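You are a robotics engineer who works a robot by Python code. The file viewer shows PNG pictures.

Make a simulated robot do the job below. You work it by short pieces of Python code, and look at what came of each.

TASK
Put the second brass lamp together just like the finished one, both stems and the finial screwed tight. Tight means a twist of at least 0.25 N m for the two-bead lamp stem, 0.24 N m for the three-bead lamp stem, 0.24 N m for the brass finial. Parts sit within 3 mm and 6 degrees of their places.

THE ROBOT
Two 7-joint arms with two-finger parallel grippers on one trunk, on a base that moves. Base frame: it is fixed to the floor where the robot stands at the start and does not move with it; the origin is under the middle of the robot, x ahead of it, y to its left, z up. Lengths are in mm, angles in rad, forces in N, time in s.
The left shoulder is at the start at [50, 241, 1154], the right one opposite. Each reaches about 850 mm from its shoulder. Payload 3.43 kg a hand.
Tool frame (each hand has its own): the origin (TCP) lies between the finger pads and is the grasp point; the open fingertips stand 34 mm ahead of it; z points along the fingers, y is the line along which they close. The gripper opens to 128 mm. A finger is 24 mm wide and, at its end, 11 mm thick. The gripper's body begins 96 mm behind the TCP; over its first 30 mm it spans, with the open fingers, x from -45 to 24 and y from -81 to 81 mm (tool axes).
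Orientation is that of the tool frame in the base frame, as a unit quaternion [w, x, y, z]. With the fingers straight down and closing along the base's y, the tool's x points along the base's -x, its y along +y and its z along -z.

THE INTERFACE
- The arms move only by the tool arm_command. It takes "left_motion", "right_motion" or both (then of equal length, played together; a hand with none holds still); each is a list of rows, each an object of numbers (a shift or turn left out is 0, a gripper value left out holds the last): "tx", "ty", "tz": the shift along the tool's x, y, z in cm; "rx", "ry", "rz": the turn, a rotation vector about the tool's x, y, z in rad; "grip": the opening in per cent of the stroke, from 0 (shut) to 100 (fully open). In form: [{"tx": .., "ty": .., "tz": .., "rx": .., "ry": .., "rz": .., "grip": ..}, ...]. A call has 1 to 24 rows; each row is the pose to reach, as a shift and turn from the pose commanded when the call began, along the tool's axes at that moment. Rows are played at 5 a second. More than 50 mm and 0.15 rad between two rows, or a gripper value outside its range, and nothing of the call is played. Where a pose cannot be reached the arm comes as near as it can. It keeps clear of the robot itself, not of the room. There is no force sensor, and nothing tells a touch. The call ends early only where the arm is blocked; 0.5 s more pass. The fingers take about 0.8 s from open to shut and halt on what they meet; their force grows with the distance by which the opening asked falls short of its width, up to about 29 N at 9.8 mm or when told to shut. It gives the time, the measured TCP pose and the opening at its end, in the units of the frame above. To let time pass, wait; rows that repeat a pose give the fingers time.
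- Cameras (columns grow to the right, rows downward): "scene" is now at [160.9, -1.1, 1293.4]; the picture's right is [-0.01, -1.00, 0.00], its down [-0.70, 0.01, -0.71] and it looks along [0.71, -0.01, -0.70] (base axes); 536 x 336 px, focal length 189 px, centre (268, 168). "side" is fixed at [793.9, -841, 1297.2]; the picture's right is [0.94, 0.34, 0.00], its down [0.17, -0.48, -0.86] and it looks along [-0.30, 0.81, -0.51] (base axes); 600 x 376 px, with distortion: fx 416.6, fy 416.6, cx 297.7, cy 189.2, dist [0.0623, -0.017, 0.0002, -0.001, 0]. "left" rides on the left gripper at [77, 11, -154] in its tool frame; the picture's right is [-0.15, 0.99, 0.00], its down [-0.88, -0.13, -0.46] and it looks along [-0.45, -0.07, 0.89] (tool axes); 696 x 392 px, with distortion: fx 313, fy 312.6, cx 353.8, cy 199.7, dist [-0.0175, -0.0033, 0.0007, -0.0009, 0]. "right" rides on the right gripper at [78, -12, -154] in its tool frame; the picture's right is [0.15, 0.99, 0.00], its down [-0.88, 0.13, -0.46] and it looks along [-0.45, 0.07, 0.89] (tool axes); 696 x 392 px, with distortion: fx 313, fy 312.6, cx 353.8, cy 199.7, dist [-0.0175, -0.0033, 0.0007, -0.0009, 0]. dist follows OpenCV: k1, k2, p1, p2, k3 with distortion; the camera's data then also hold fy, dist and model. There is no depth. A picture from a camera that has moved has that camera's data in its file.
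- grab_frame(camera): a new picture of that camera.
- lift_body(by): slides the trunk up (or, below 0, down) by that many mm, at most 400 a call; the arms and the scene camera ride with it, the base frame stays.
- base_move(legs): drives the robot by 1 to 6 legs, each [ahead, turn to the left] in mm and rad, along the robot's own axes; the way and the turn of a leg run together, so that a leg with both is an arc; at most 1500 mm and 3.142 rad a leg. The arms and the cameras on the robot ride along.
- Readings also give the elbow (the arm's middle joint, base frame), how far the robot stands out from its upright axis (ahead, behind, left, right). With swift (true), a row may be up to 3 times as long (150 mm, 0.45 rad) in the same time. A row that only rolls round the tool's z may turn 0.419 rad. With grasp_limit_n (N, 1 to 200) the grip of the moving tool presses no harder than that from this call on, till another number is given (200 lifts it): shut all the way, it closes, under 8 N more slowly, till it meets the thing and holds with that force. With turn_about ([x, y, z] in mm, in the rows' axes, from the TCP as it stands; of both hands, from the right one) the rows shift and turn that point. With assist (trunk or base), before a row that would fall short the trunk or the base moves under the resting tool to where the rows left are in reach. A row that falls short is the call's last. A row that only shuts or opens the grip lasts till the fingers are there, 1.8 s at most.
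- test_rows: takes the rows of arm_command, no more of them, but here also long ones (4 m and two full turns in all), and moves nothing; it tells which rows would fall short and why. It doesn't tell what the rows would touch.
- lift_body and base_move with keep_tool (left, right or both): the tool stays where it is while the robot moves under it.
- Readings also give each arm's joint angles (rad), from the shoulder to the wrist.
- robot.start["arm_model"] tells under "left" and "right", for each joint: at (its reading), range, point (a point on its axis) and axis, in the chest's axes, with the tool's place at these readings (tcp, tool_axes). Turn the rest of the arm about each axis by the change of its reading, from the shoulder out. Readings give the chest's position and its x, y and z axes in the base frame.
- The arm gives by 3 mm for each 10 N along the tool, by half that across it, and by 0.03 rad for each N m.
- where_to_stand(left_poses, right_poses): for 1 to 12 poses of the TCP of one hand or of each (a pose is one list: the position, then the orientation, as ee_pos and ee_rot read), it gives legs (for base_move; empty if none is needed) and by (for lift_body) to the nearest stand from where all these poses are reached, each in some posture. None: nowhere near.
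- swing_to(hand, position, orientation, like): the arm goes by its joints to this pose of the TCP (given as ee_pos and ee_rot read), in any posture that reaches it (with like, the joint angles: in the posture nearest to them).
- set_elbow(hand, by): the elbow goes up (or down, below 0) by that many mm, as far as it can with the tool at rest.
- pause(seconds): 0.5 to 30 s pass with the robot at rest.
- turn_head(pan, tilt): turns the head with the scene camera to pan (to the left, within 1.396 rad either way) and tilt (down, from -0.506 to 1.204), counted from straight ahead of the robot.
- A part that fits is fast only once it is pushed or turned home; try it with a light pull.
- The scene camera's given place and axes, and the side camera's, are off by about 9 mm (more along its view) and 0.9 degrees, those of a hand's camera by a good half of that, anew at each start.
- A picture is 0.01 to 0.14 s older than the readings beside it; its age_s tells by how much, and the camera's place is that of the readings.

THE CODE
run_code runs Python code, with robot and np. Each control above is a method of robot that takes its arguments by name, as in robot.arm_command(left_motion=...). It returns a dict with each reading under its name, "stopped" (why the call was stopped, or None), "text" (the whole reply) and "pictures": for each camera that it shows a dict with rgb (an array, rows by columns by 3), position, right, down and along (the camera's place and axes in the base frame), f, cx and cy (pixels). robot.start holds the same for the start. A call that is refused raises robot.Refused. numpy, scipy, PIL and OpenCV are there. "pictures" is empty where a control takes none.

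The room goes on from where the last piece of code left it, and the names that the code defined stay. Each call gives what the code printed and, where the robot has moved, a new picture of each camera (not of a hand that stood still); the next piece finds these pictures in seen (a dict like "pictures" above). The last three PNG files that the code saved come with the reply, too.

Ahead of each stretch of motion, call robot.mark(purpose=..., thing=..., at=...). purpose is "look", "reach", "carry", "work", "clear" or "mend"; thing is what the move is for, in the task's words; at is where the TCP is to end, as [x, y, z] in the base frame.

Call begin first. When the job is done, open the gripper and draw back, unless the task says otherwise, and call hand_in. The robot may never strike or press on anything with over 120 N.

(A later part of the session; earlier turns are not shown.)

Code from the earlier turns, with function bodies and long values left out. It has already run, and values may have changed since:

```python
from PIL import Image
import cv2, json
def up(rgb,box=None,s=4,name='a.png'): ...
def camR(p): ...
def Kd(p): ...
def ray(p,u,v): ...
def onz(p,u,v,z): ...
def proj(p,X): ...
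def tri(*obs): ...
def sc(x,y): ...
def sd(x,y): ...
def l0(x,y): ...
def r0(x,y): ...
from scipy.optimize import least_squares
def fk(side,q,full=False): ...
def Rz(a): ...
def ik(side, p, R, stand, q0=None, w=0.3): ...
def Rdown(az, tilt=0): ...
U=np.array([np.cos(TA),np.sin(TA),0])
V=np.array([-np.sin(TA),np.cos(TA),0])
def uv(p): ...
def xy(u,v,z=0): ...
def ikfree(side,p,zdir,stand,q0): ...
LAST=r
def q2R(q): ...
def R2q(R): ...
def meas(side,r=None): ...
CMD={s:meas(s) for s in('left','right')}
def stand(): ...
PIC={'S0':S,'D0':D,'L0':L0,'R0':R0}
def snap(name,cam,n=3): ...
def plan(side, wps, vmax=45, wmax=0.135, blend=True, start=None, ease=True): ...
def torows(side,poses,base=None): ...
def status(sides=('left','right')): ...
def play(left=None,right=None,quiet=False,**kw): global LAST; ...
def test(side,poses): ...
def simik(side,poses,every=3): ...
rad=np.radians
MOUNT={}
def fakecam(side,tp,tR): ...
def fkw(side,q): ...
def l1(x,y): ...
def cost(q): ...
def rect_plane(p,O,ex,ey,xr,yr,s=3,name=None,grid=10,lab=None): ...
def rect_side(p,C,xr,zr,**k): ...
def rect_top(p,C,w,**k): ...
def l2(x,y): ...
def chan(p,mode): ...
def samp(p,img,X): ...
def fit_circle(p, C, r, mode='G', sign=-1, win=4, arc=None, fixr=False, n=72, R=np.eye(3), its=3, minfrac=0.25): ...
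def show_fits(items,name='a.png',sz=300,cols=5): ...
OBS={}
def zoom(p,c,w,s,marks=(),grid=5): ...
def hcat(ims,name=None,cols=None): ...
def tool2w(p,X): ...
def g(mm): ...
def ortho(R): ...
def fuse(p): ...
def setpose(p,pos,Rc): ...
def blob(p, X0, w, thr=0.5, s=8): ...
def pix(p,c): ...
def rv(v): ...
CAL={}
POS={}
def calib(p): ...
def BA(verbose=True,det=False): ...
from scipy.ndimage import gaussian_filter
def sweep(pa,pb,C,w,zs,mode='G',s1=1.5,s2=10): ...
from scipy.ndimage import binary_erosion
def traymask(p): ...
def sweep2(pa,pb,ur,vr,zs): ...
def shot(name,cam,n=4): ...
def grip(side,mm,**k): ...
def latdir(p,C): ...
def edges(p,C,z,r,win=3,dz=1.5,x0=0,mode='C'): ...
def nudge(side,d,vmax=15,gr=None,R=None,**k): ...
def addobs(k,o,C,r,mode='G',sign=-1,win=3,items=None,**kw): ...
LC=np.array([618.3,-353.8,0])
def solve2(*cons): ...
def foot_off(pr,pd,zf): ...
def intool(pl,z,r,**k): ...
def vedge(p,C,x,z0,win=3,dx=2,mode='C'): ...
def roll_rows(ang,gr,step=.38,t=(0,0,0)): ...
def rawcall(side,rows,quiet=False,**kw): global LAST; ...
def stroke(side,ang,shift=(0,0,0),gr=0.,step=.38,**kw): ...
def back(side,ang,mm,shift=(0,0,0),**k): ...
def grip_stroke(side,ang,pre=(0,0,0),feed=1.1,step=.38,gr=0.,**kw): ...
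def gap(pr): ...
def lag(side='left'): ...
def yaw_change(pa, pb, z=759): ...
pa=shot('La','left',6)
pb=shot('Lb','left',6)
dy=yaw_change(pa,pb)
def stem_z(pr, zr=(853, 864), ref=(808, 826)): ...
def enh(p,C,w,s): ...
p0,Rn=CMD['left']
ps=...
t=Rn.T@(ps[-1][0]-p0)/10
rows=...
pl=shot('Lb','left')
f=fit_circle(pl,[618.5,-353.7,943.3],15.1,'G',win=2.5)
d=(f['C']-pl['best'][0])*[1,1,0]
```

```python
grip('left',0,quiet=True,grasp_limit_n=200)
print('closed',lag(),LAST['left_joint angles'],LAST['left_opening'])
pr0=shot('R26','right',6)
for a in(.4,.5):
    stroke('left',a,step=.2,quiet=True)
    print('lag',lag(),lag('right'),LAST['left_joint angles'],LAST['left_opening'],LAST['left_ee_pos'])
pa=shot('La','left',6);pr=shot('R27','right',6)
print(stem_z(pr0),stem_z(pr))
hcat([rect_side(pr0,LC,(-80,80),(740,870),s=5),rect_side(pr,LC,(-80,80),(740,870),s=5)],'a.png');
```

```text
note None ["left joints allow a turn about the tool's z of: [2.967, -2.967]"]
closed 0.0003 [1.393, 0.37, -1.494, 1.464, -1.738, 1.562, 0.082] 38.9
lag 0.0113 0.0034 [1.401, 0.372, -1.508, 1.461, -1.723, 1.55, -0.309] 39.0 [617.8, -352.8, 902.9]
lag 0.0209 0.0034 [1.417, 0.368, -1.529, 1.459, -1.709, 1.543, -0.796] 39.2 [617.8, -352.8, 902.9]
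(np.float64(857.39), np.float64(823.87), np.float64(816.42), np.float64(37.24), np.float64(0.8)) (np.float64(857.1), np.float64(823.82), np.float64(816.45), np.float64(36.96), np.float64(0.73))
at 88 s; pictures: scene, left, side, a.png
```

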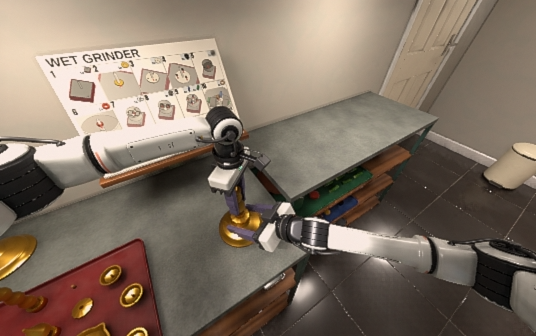

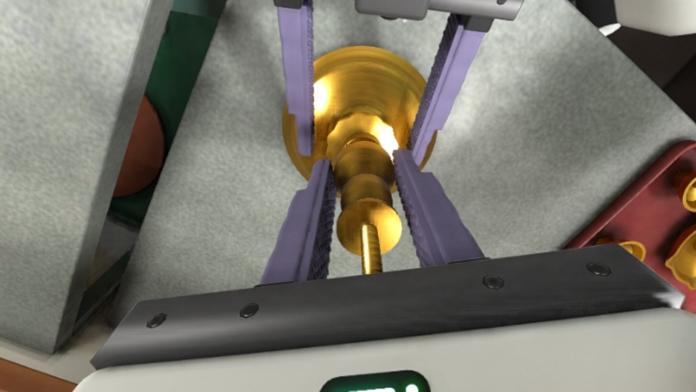

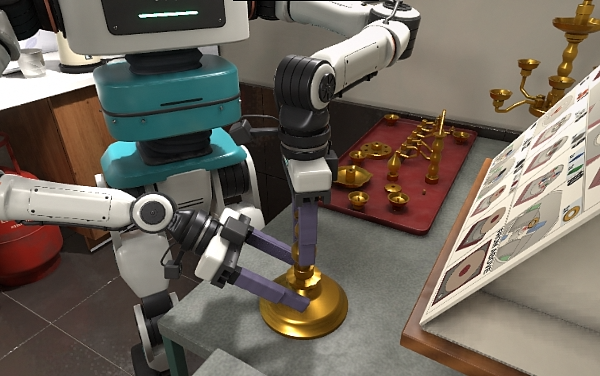

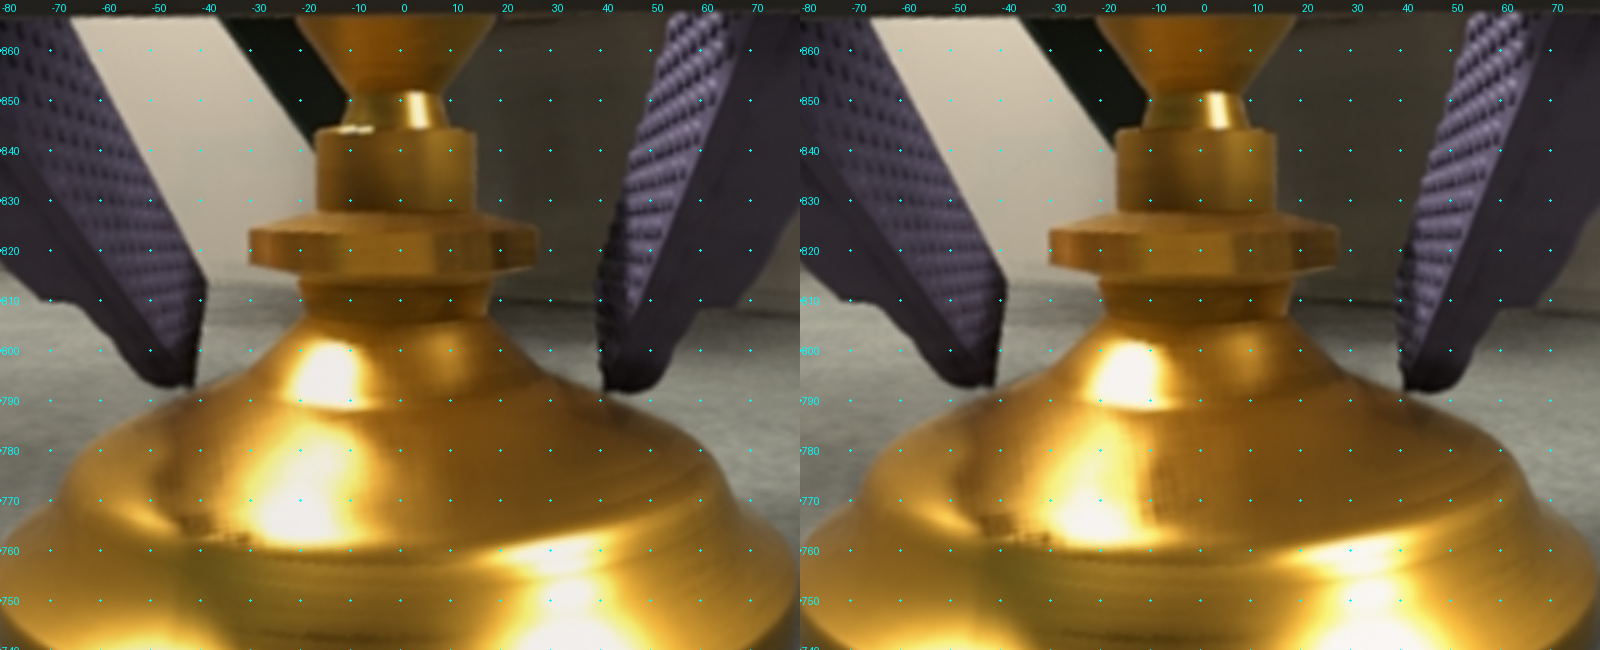

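```python
robot.mark(purpose='clear',thing='two-bead lamp stem',at=[618,-353,1040])
grip('left',50,quiet=True)
pb=shot('Lb','left',6);dy=yaw_change(pa,pb);print('twist at rest',-dy/.03,lag(),LAST['left_joint angles'])
LC=np.array([618.0,-353.4,0])
def obs_pose(dirn,dist,z,off,tilt):
    cam=LC+[dist*np.cos(dirn),dist*np.sin(dirn),z];R=Rdown(dirn-np.pi-off,tilt)
    return cam-R@CAL['right'][0],R
MOUNT.update({k:CAL[k] for k in('left','right')})
op,oR=obs_pose(rad(198),285,1030,rad(35),rad(60))
c=fakecam('right',op,oR);print(op,proj(c,[LC+[0,y,z] for z in(943,1040) for y in(-50,0,50)]))
print('tips radial',[np.linalg.norm((op+oR@np.array([0,y,34.])-LC)[:2]).round() for y in(-20,20)],(op+oR@np.array([0,0,34.]))[2])
p0,Rn=CMD['right']
psR=plan('right',[(p0+[0,0,12],None,None),(p0+[0,0,15]-Rn[:,2]*75,None,None),(op,oR,g(14))],vmax=24,wmax=.07)
simik('right',psR,3);test('right',psR)
p0,Rn=CMD['left'];H=POS['hub']
psL=plan('left',[(p0+[0,0,135],None,None),(xy(665,-100,1030),None,None),(xy(650,150,965),Rdown(rad(85)),None),([H[0],H[1],885],Rdown(rad(127)),g(44))],vmax=45)
simik('left',psL,3);test('left',psL)
```

```text
note None ["left joints allow a turn about the tool's z of: [2.094, -3.84]"]
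pts 400 shift [ 0.83 -0.62  0.42] rot [-0.0009 -0.0012 -0.0159] med 0.05238117061123404
twist at rest 0.5284214345881153 0.0019 [1.419, 0.368, -1.529, 1.456, -1.709, 1.541, -0.815]
[ 518.8 -482.1 1015.4] [[484.6 128.8]
 [550.6 132.8]
 [621.6 137.2]
 [472.6 245.2]
 [539.7 254.2]
 [612.1 263.9]]
tips radial [np.float64(174.0), np.float64(135.0)] 998.3789790500223
0 [ 648 -253] 825 0.0 [ 0.87  0.54 -1.51  1.71 -2.77  0.38 -2.5 ] [ 223 -504] 1017
3 [ 597 -276] 861 0.0 [ 0.89  0.74 -1.51  1.96 -2.76  0.42 -2.48] [ 175 -537] 1043
6 [ 590 -312] 911 0.0 [ 0.92  0.83 -1.44  2.12 -2.83  0.62 -2.3 ] [ 157 -549] 1061
9 [ 591 -349] 963 0.0 [ 0.99  0.86 -1.37  2.23 -2.82  0.86 -2.15] [ 158 -557] 1079
12 [ 593 -382] 1010 0.0 [ 1.1   0.85 -1.32  2.28 -2.76  1.08 -2.04] [ 169 -563] 1100
13 [ 593 -386] 1015 0.0 [ 1.12  0.85 -1.31  2.28 -2.75  1.1  -2.03] [ 170 -564] 1103
14 rows; every row is in reach
0 [ 670 -243] 925 0.0 [ 1.45  0.37 -1.51  1.47 -1.68  1.58 -0.81] [676  57] 1161
3 [ 669 -225] 1037 0.0 [ 1.63  0.41 -1.4   1.51 -1.53  1.76 -0.8 ] [680  69] 1214
6 [664 -96] 1028 0.0 [ 1.59  0.83 -1.36  1.95 -1.48  1.77 -0.76] [682 197] 1203
9 [658   3] 1003 0.0 [ 1.53  1.18 -1.36  2.2  -1.48  1.72 -0.48] [641 300] 1193
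12 [652 103] 977 0.0 [ 1.47  1.58 -1.4   2.33 -1.52  1.62 -0.35] [559 388] 1196
15 [626 210] 942 0.0 [ 1.42  2.02 -1.53  2.39 -1.6   1.45 -0.33] [436 440] 1213
18 [582 325] 899 0.0 [ 1.4   2.39 -1.75  2.3  -1.68  1.26 -0.4 ] [320 439] 1228
20 [568 363] 885 0.0 [ 1.41  2.47 -1.82  2.23 -1.69  1.21 -0.43] [296 433] 1228
21 rows; every row is in reach
at 89 s; pictures: scene, left, side
```

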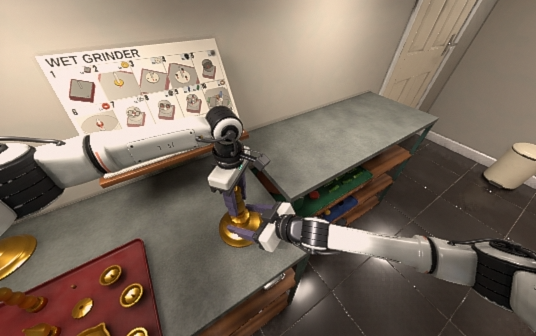

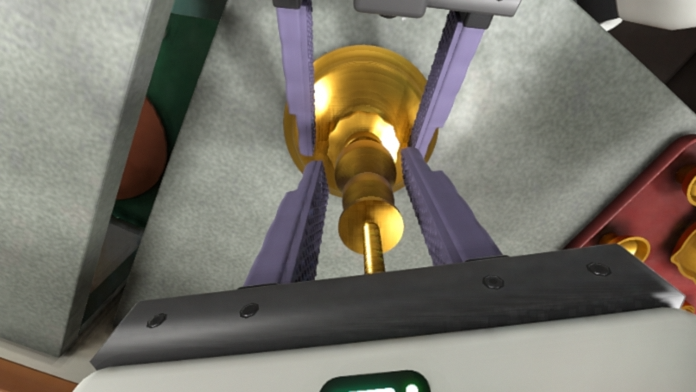

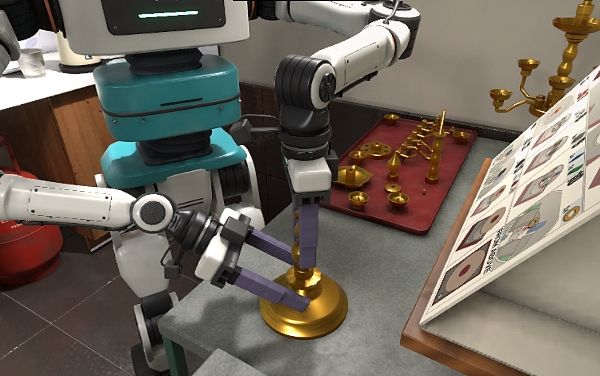

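```python
op,oR=obs_pose(rad(198),290,1030,rad(39),rad(60))
p0,Rn=CMD['right']
psR=plan('right',[(p0+[0,0,12],None,None),(p0+[0,0,15]-Rn[:,2]*80,None,None),(op,oR,g(14))],vmax=19,wmax=.06)
p0,Rn=CMD['left']
psL=plan('left',[(p0+[0,0,148],None,None),(xy(665,-100,1035),None,None),(xy(650,150,965),Rdown(rad(85)),None),([H[0],H[1],885],Rdown(rad(127)),g(44))],vmax=45)
print(len(psL),len(psR))
robot.mark(purpose='reach',thing='brass hub',at=[H[0],H[1],815])
play(left=psL,right=psR)
pl=shot('L28','left');pr=shot('R28','right')
it=[]
addobs('L28','hub',POS['hub'],43.3,items=it);addobs('L28','hhole',POS['hub']+[0,0,16],4.1,sign=1,win=2.5,items=it);addobs('L3','hhole',POS['hub']+[0,0,16],4.1,sign=1,win=2.5,items=it)
addobs('L28','cFL',POS['cFL'],24.2,items=it)
print(tri((PIC['L28'],*OBS['L28','hhole']['px']),(PIC['L3'],*OBS['L3','hhole']['px'])))
hcat([rect_top(pl,POS['hub'],55,s=7),rect_side(pr,LC,(-55,55),(900,1010),s=7)],'a.png');
```

```text
21 17
note None ["left joints allow a turn about the tool's z of: [2.443, -3.491]", "right joints allow a turn about the tool's z of: [5.585, -1.745]"]
left pos [620.2 262.2 885.8] uv [566.5 363.9] err [-1.5  1.   0.8] rerr [0.002 0.008 0.002] open 44.2 q [1.459, 2.491, -1.815, 2.225, -1.689, 1.274, -0.447] elb [288. 430.] 1217.2
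right pos [ 509.7 -496.  1016.1] uv [ 586.7 -402. ] err [-1.1 -0.5  0.7] rerr [0.001 0.001 0.003] open 13.8 q [0.974, 0.829, -1.145, 2.293, -2.765, 1.199, -2.1] elb [ 163. -557.] 1075.2
t 93.7 chest [197.1, -76.4, 1190.6] base [197.9, -79.4, -0.735]
L28 hub [621.6 261.5 779.3] 43.26 0.08 62 / 72
L28 hhole [621.6 261.5 795.3] 4.23 0.04 72 / 72
L3 hhole [622.1 261.3 795.3] 4.03 0.05 72 / 72
L28 cFL [625.6 492.8 792.2] 25.08 0.29 35 / 72
(array([621.9, 261. , 797.3]), [0.1, 0.1])
at 94 s; pictures: scene, right, left, side, a.png
```

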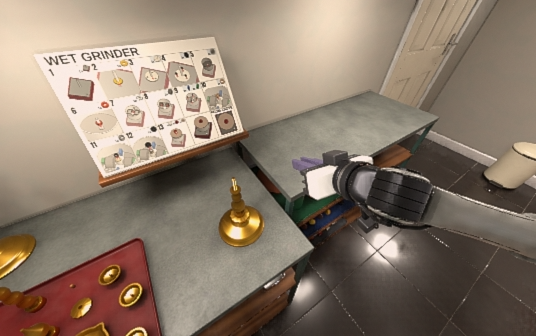

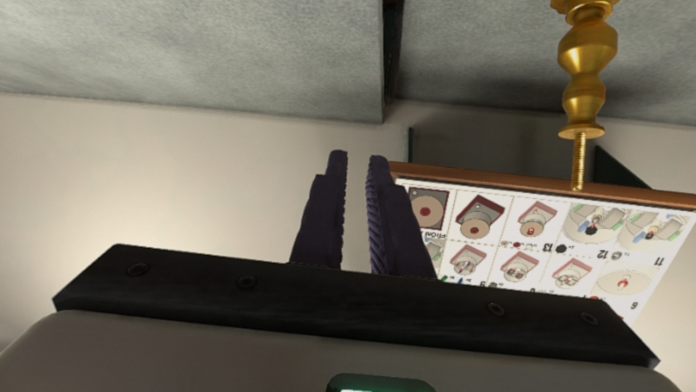

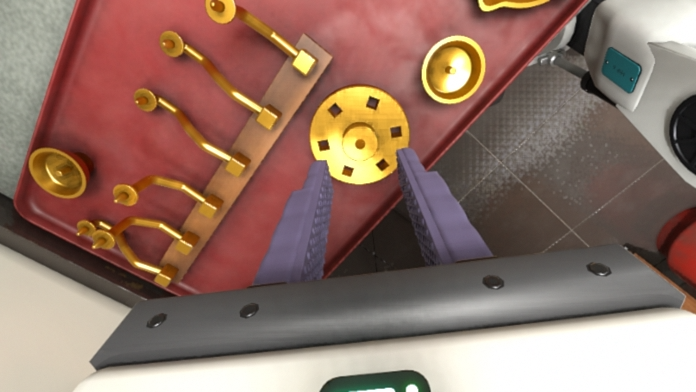

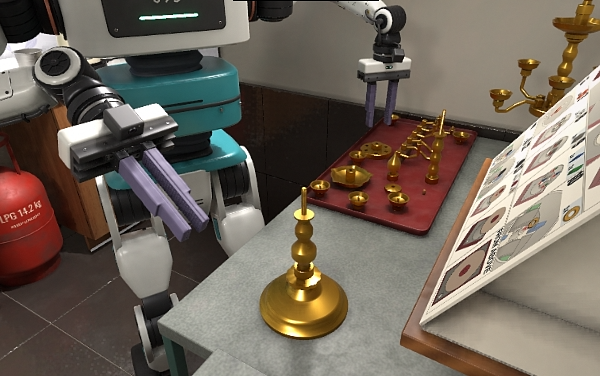

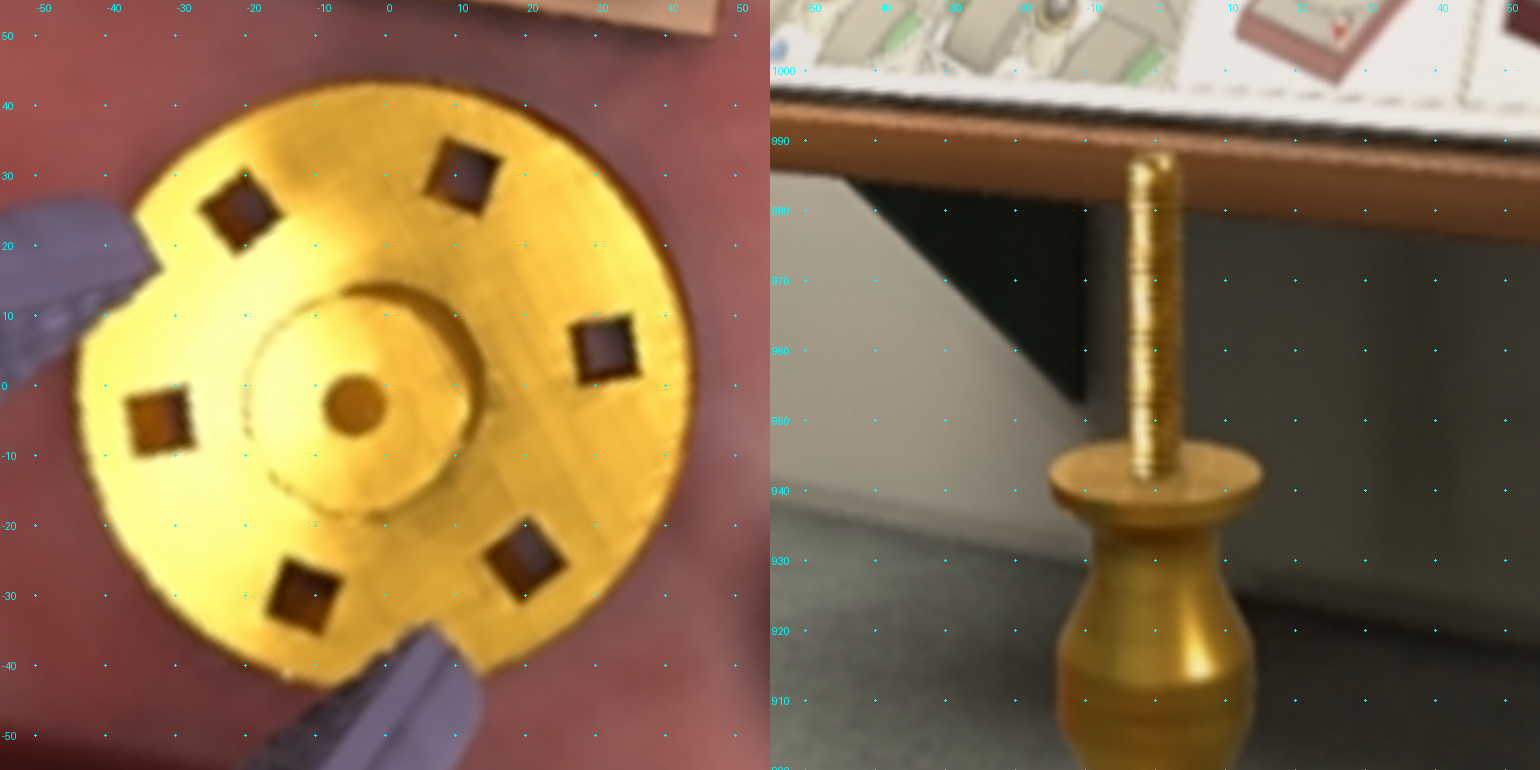

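```python
OBS.pop(('L28','cFL'))
ax=tri(l2(1305,672),sd(1480,182))[0];print('axis',ax)
for n,a,b in(('high',(1284,203),(1245,308)),('low',(881,323),(1105,462))):
    X,e=tri(l2(*a),sd(*b));d=X-ax;print(n,X,e,np.hypot(*d[:2]),np.degrees(np.arctan2(d[1],d[0])))
play(left=plan('left',[([621.9,261.0,815.8],None,None)],vmax=22))
grip('left',0)
pl=shot('L29','left')
f=fit_circle(pl,POS['hub'],43.3,'G',win=3);print(f['C'],f['r'],f['n'],(pl['best'][1].T@(f['C']-pl['best'][0])).round(2),pl['best'][0])
f=fit_circle(pl,POS['hub']+[0,0,16.2],4.2,'G',sign=1,win=2);print(f['C'],f['r'],f['n'],(pl['best'][1].T@(f['C']-pl['best'][0])).round(2))
rect_top(pl,POS['hub'],55,s=7,name='a.png');
```

```text
axis [1010.   221.1 1111.4]
high [ 947.   276.9 1042.2] [0.5, 0.5] 84.17288177940839 138.4524451150541
low [896.5 183.7 993.1] [0.7, 0.7] 119.47530998019519 -161.77030122815665
note None ["left joints allow a turn about the tool's z of: [2.618, -3.491]"]
left pos [621.5 262.  814.4] uv [567.8 364. ] err [-0.4  1.  -1.4] rerr [0.002 0.008 0.   ] open 44.2 q [1.403, 2.342, -2.072, 2.129, -1.817, 0.991, -0.358] elb [331. 440.] 1220.3
t 95.1 chest [196.8, -75.2, 1195.5] base [198.0, -79.5, -0.735]
note None ["left joints allow a turn about the tool's z of: [2.618, -3.491]"]
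left pos [621.9 262.1 814.5] uv [568.2 364.1] err [ 0.   1.1 -1.3] rerr [0.003 0.005 0.   ] open 29.2 q [1.403, 2.342, -2.07, 2.129, -1.819, 0.99, -0.358] elb [331. 440.] 1220.3
t 96.0 chest [196.7, -75.2, 1195.5] base [197.9, -79.5, -0.735]
[621.9 261.4 779.3] 43.17042267262015 42 [ 0.6 -0.  34.9] [621.7 261.8 814.3]
[622.  261.2 795.5] 4.288416530298491 72 [ 0.7 -0.  18.7]
at 96 s; pictures: scene, left, side, a.png
```

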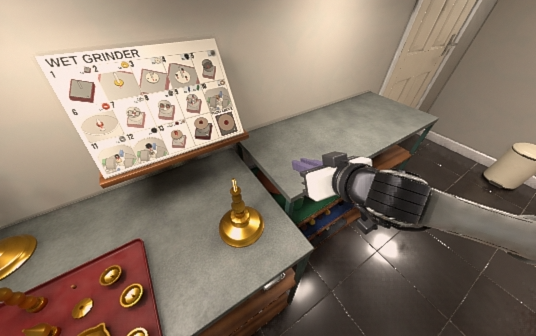

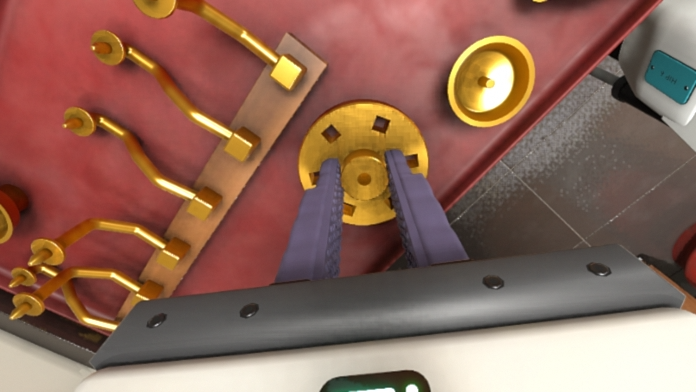

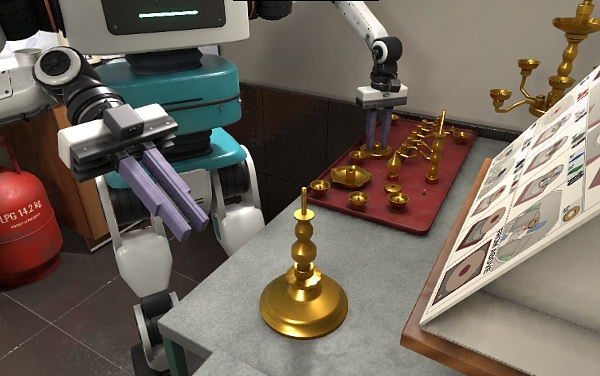

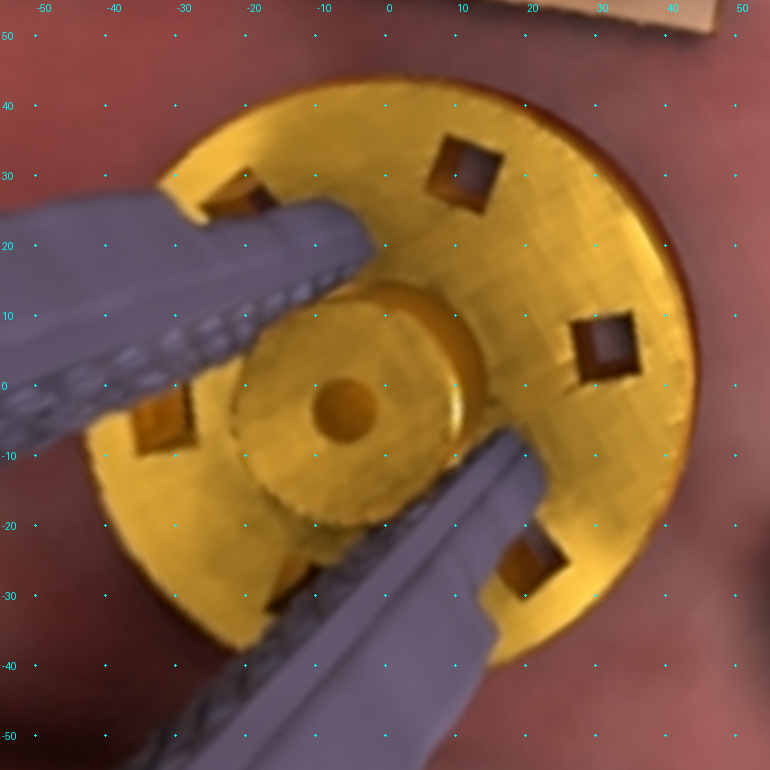

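```python
robot.mark(purpose='carry',thing='brass hub onto the two-bead stem',at=[618,-353.4,994])
p0,Rn=CMD['left'];Rh=Rdown(rad(105.9))
tgt=LC+[0,0,1047]-Rh@np.array([.65,0,0])
ps=plan('left',[(p0+[0,0,70],None,None),(xy(610,270,950),None,None),(xy(650,100,1020),None,None),(xy(665,-130,1062),Rh,None),(tgt+[0,0,12],None,None),(tgt,None,None)],vmax=40)
test('left',ps);play(left=ps)
pl=shot('L30','left');pr=shot('R30','right');pd=shot('D30','side')
hcat([rect_side(pr,LC,(-55,55),(930,1040),s=7),rect_side(pd,LC,(-55,55),(930,1040),s=7)],'a.png');
rect_top(pl,LC+[0,0,1012],55,s=7,name='b.png');
```

```text
20 rows; every row is in reach
note None ["left joints allow a turn about the tool's z of: [3.491, -2.443]"]
left pos [ 617.5 -352.8 1047.6] uv [ 668.5 -242.5] err [-0.3 -0.   0.6] rerr [-0.003 -0.    -0.002] open 29.2 q [1.63, 0.36, -1.419, 1.456, -1.536, 1.749, 0.543] elb [678.  52.] 1231.1
t 100.8 chest [198.1, -75.9, 1208.1] base [198.0, -79.5, -0.735]
at 101 s; pictures: scene, left, side, a.png, b.png
```

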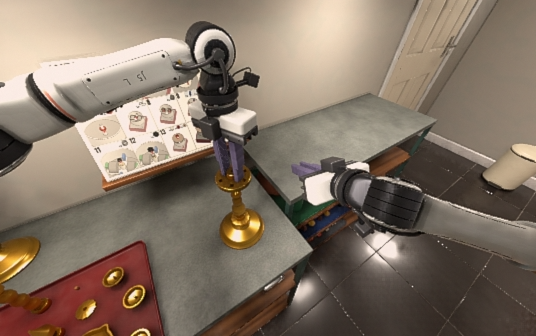

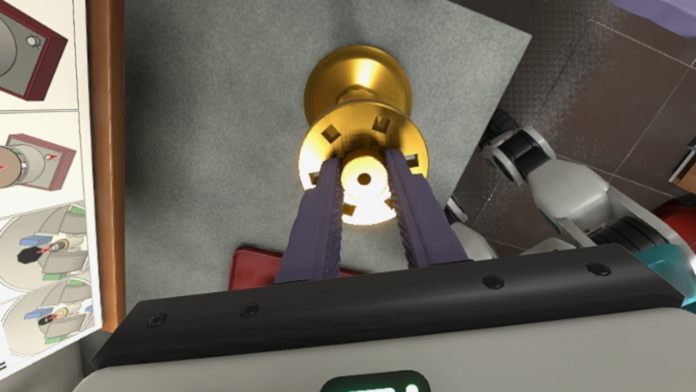

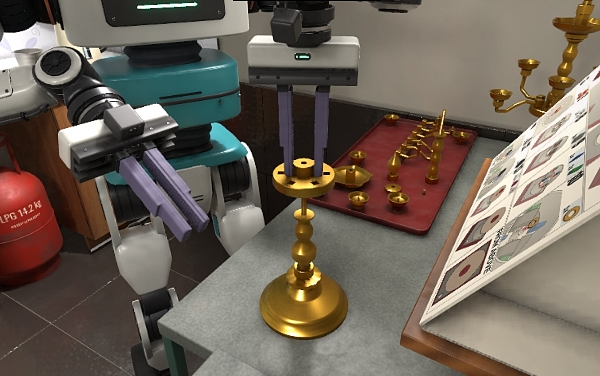

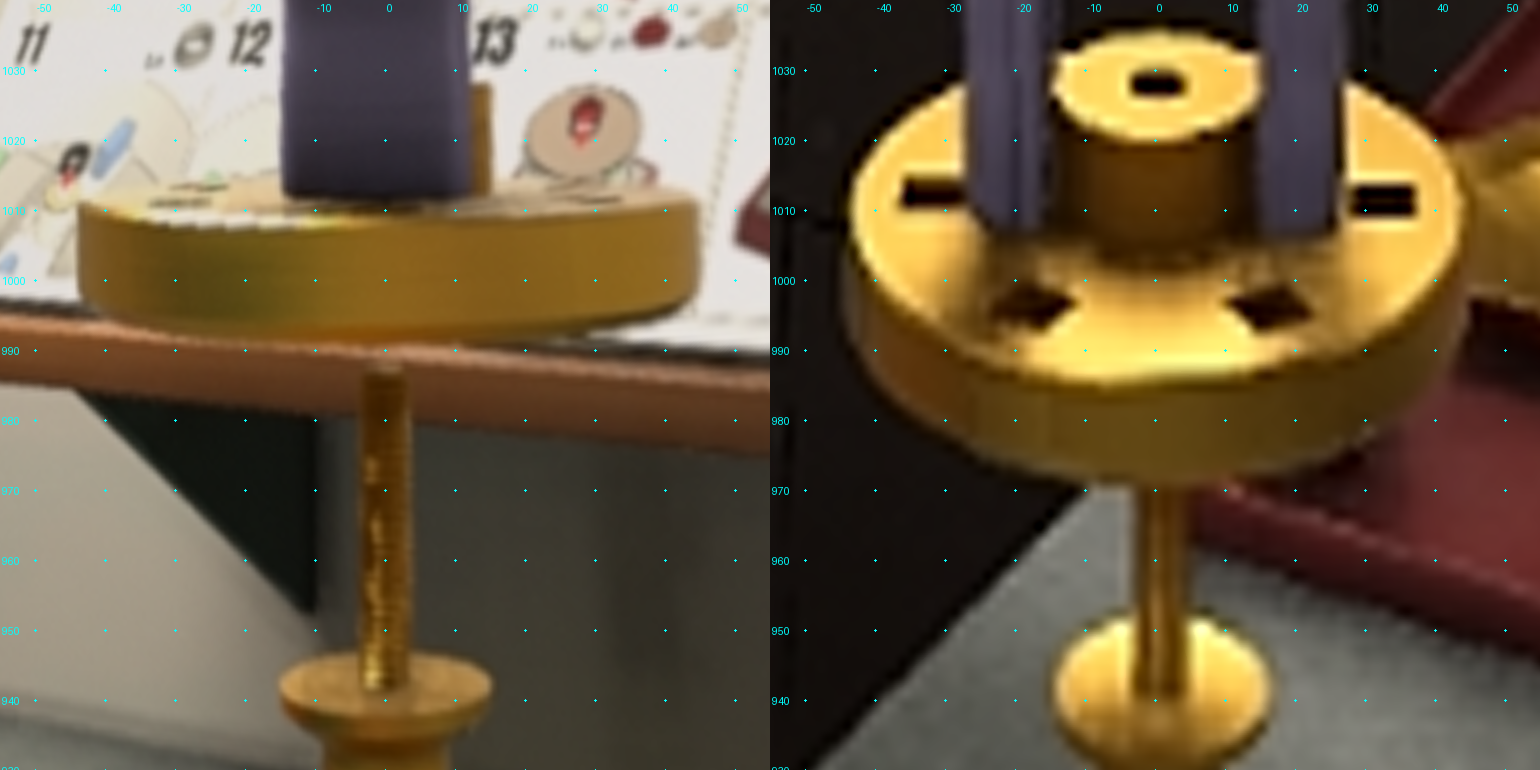

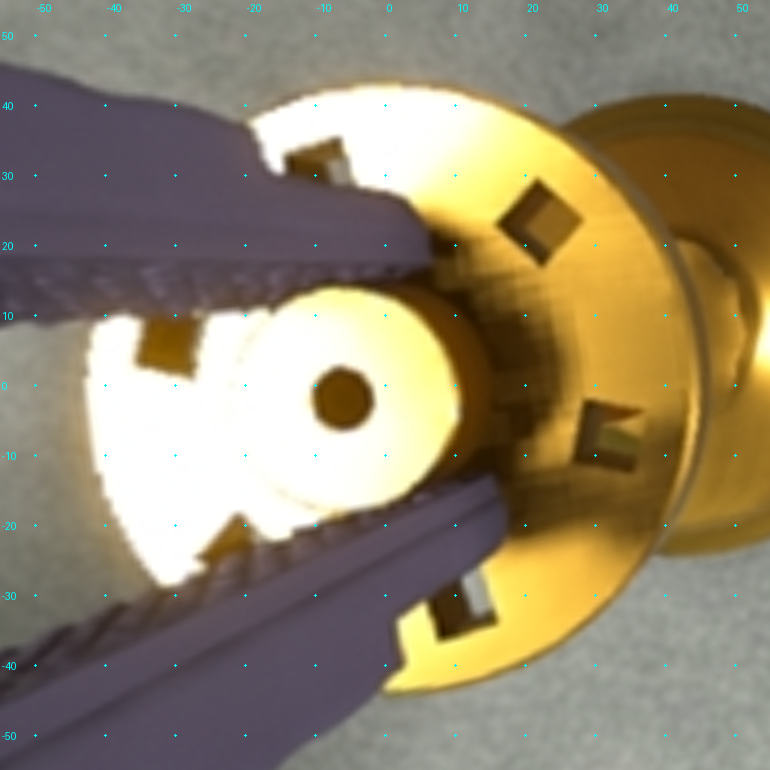

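```python
p0,Rn=CMD['left']
play(left=plan('left',[(p0+[.35,.4,-5],None,None),(p0+[.35,.4,-13],None,None)],vmax=3.5))
pl=shot('L31','left');pr=shot('R31','right');pd=shot('D31','side')
hcat([rect_side(pr,LC,(-55,55),(930,1040),s=7),rect_side(pd,LC,(-55,55),(930,1040),s=7)],'a.png');
```

```text
note None ["left joints allow a turn about the tool's z of: [3.491, -2.443]"]
left pos [ 618.2 -351.9 1034. ] uv [ 669.1 -241.5] err [0.  0.5 0. ] rerr [ 0.002 -0.001  0.001] open 29.2 q [1.609, 0.367, -1.429, 1.468, -1.552, 1.728, 0.546] elb [681.  55.] 1221.5
t 102.3 chest [198.0, -75.9, 1208.1] base [198.0, -79.5, -0.735]
at 102 s; pictures: scene, left, side, a.png
```

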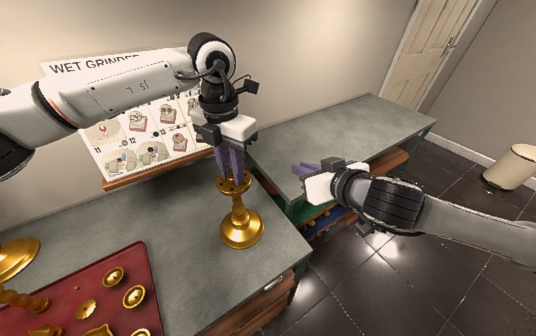

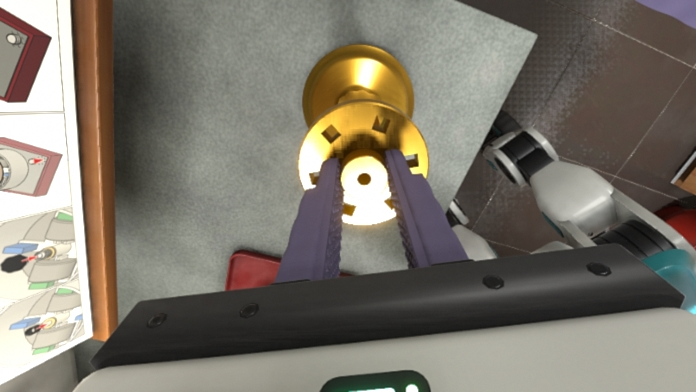

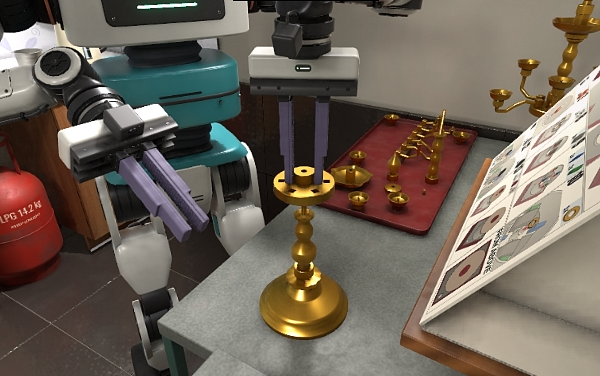

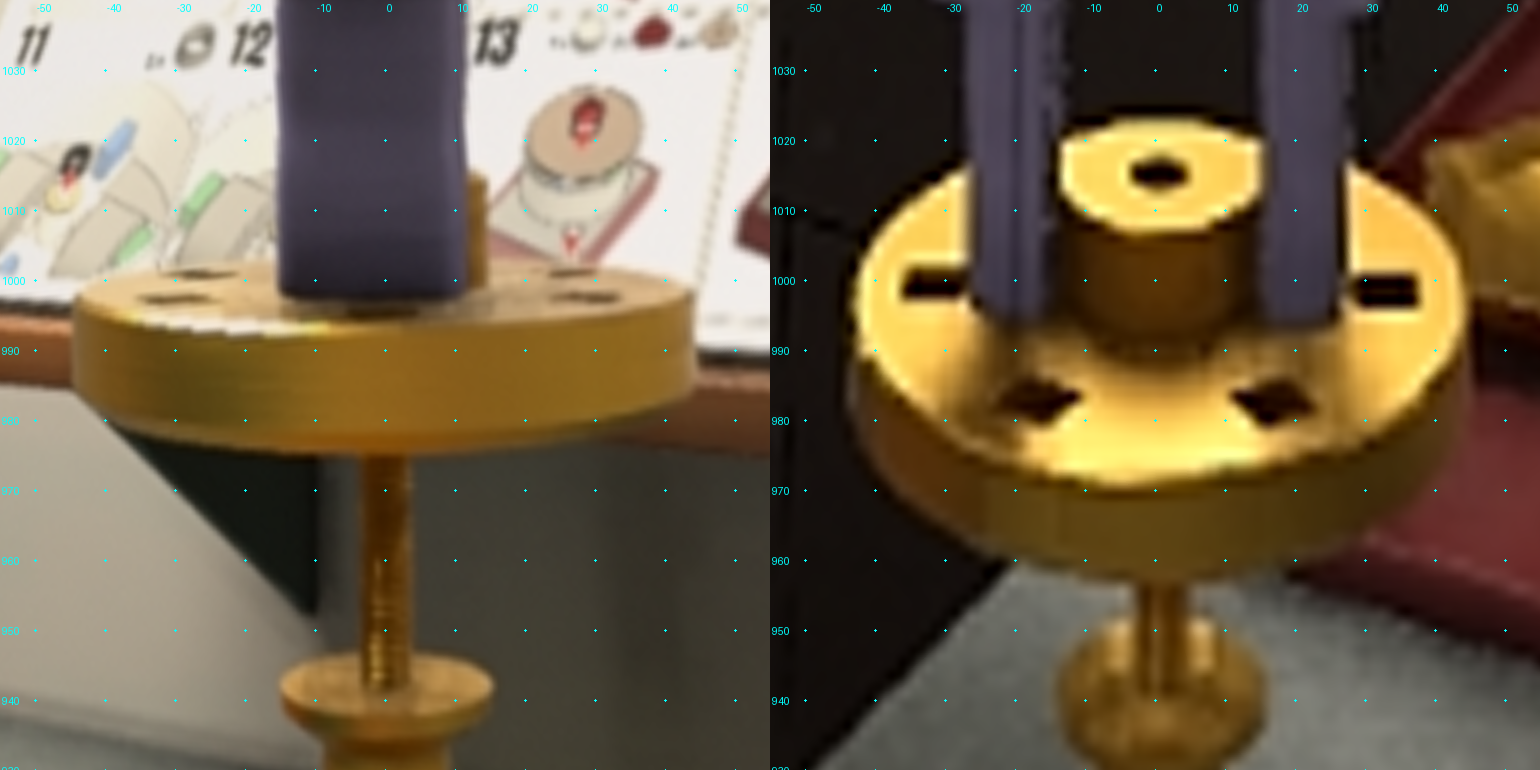

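```python
p0,Rn=CMD['left']
play(left=plan('left',[(p0+[0,-.2,-40.2],None,None)],vmax=10))
pl=shot('L32','left');pr=shot('R32','right');pd=shot('D32','side')
hcat([rect_side(pr,LC,(-55,55),(900,1010),s=7),rect_top(pl,LC+[0,0,959],55,s=7)],'a.png');
```

```text
note None ["left joints allow a turn about the tool's z of: [3.491, -2.443]"]
left pos [ 617.5 -352.7  993.4] uv [ 668.5 -242.4] err [-0.7 -0.1 -0.4] rerr [ 0.002 -0.001  0.001] open 29.2 q [1.545, 0.375, -1.466, 1.487, -1.604, 1.662, 0.55] elb [682.  61.] 1199.5
t 104.0 chest [198.0, -75.9, 1208.1] base [197.9, -79.5, -0.735]
at 104 s; pictures: scene, left, side, a.png
```

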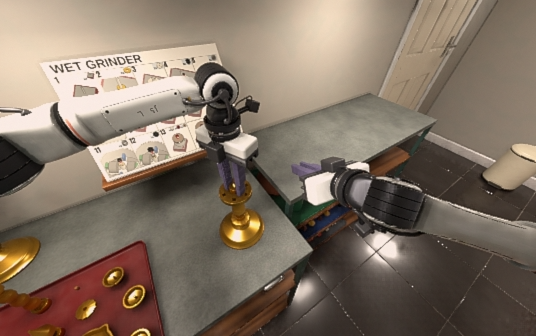

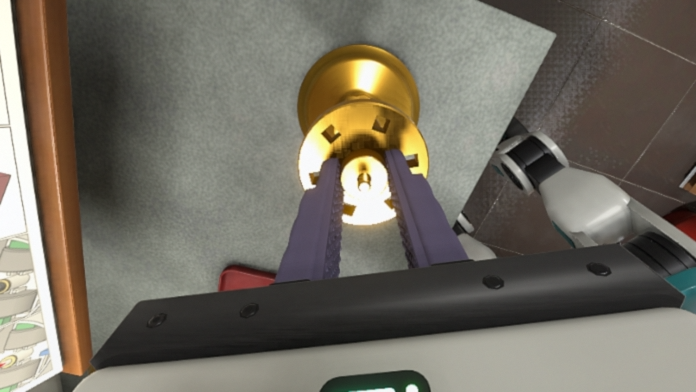

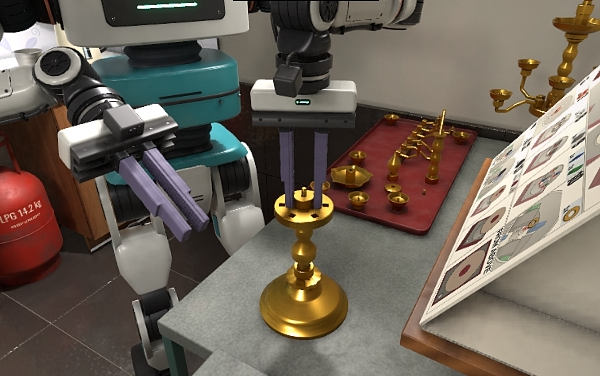

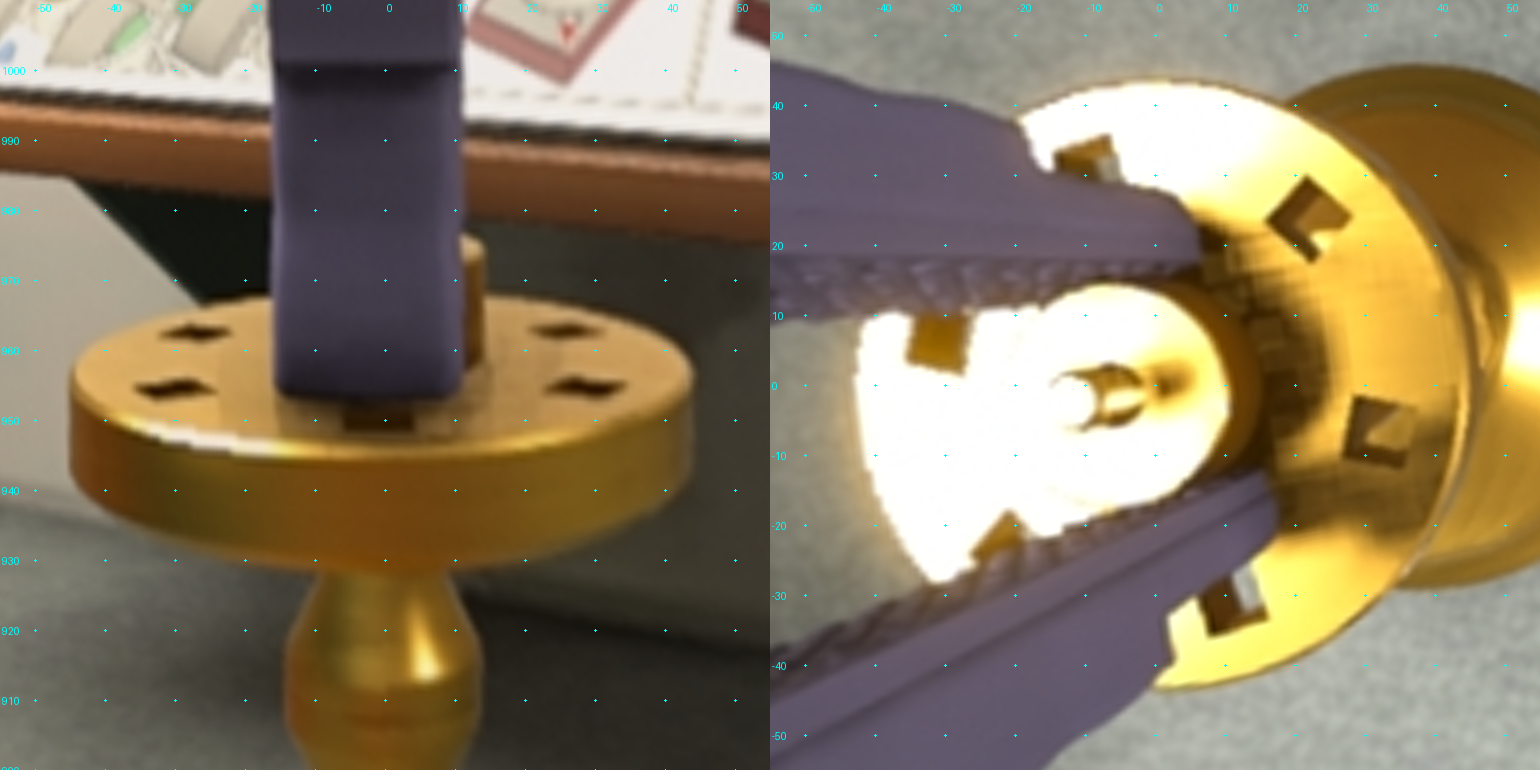

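```python
robot.mark(purpose='clear',thing='brass hub',at=[618,-352,1050])
grip('left',40,quiet=True)
p0,Rn=CMD['left']
play(left=plan('left',[(p0+[0,0,50],None,None),(p0+[4,25,62],None,None)],vmax=30))
pl=shot('L33','left',6);pr=shot('R33','right',6);pd=shot('D33','side',6)
hcat([rect_side(pr,LC,(-55,55),(900,1010),s=7),rect_top(pl,LC+[0,0,959],55,s=7)],'a.png');
# wall lines seen on vertical planes v=const: find v where two pictures agree
ims=[]
for k in('L3','L4','L5'):
    ims.append(rect_plane(PIC[k],xy(0,660,0),U,[0,0,1],(560,760),(720,900),s=2.6,grid=20))
ims.append(rect_plane(PIC['D0'],xy(0,660,0),U,[0,0,1],(560,760),(720,900),s=2.6,grid=20))
hcat(ims,'b.png',2);
hcat([rect_plane(PIC[k],xy(0,0,802),-V,U,(-620,-320),(615,745),s=5,grid=10) for k in('L28','L4')],'c.png',1);
```

```text
note None ["left joints allow a turn about the tool's z of: [3.491, -2.443]"]
note None ["left joints allow a turn about the tool's z of: [3.491, -2.443]"]
left pos [ 619.4 -328.2 1055.7] uv [ 666.2 -218. ] err [-2.8 -0.6 -0.1] rerr [-0.001 -0.002  0.001] open 40.3 q [1.635, 0.436, -1.4, 1.553, -1.515, 1.768, 0.569] elb [684.  75.] 1231.9
t 106.3 chest [197.6, -75.6, 1208.1] base [197.9, -79.5, -0.735]
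at 106 s; pictures: scene, left, side, a.png, b.png, c.png
```

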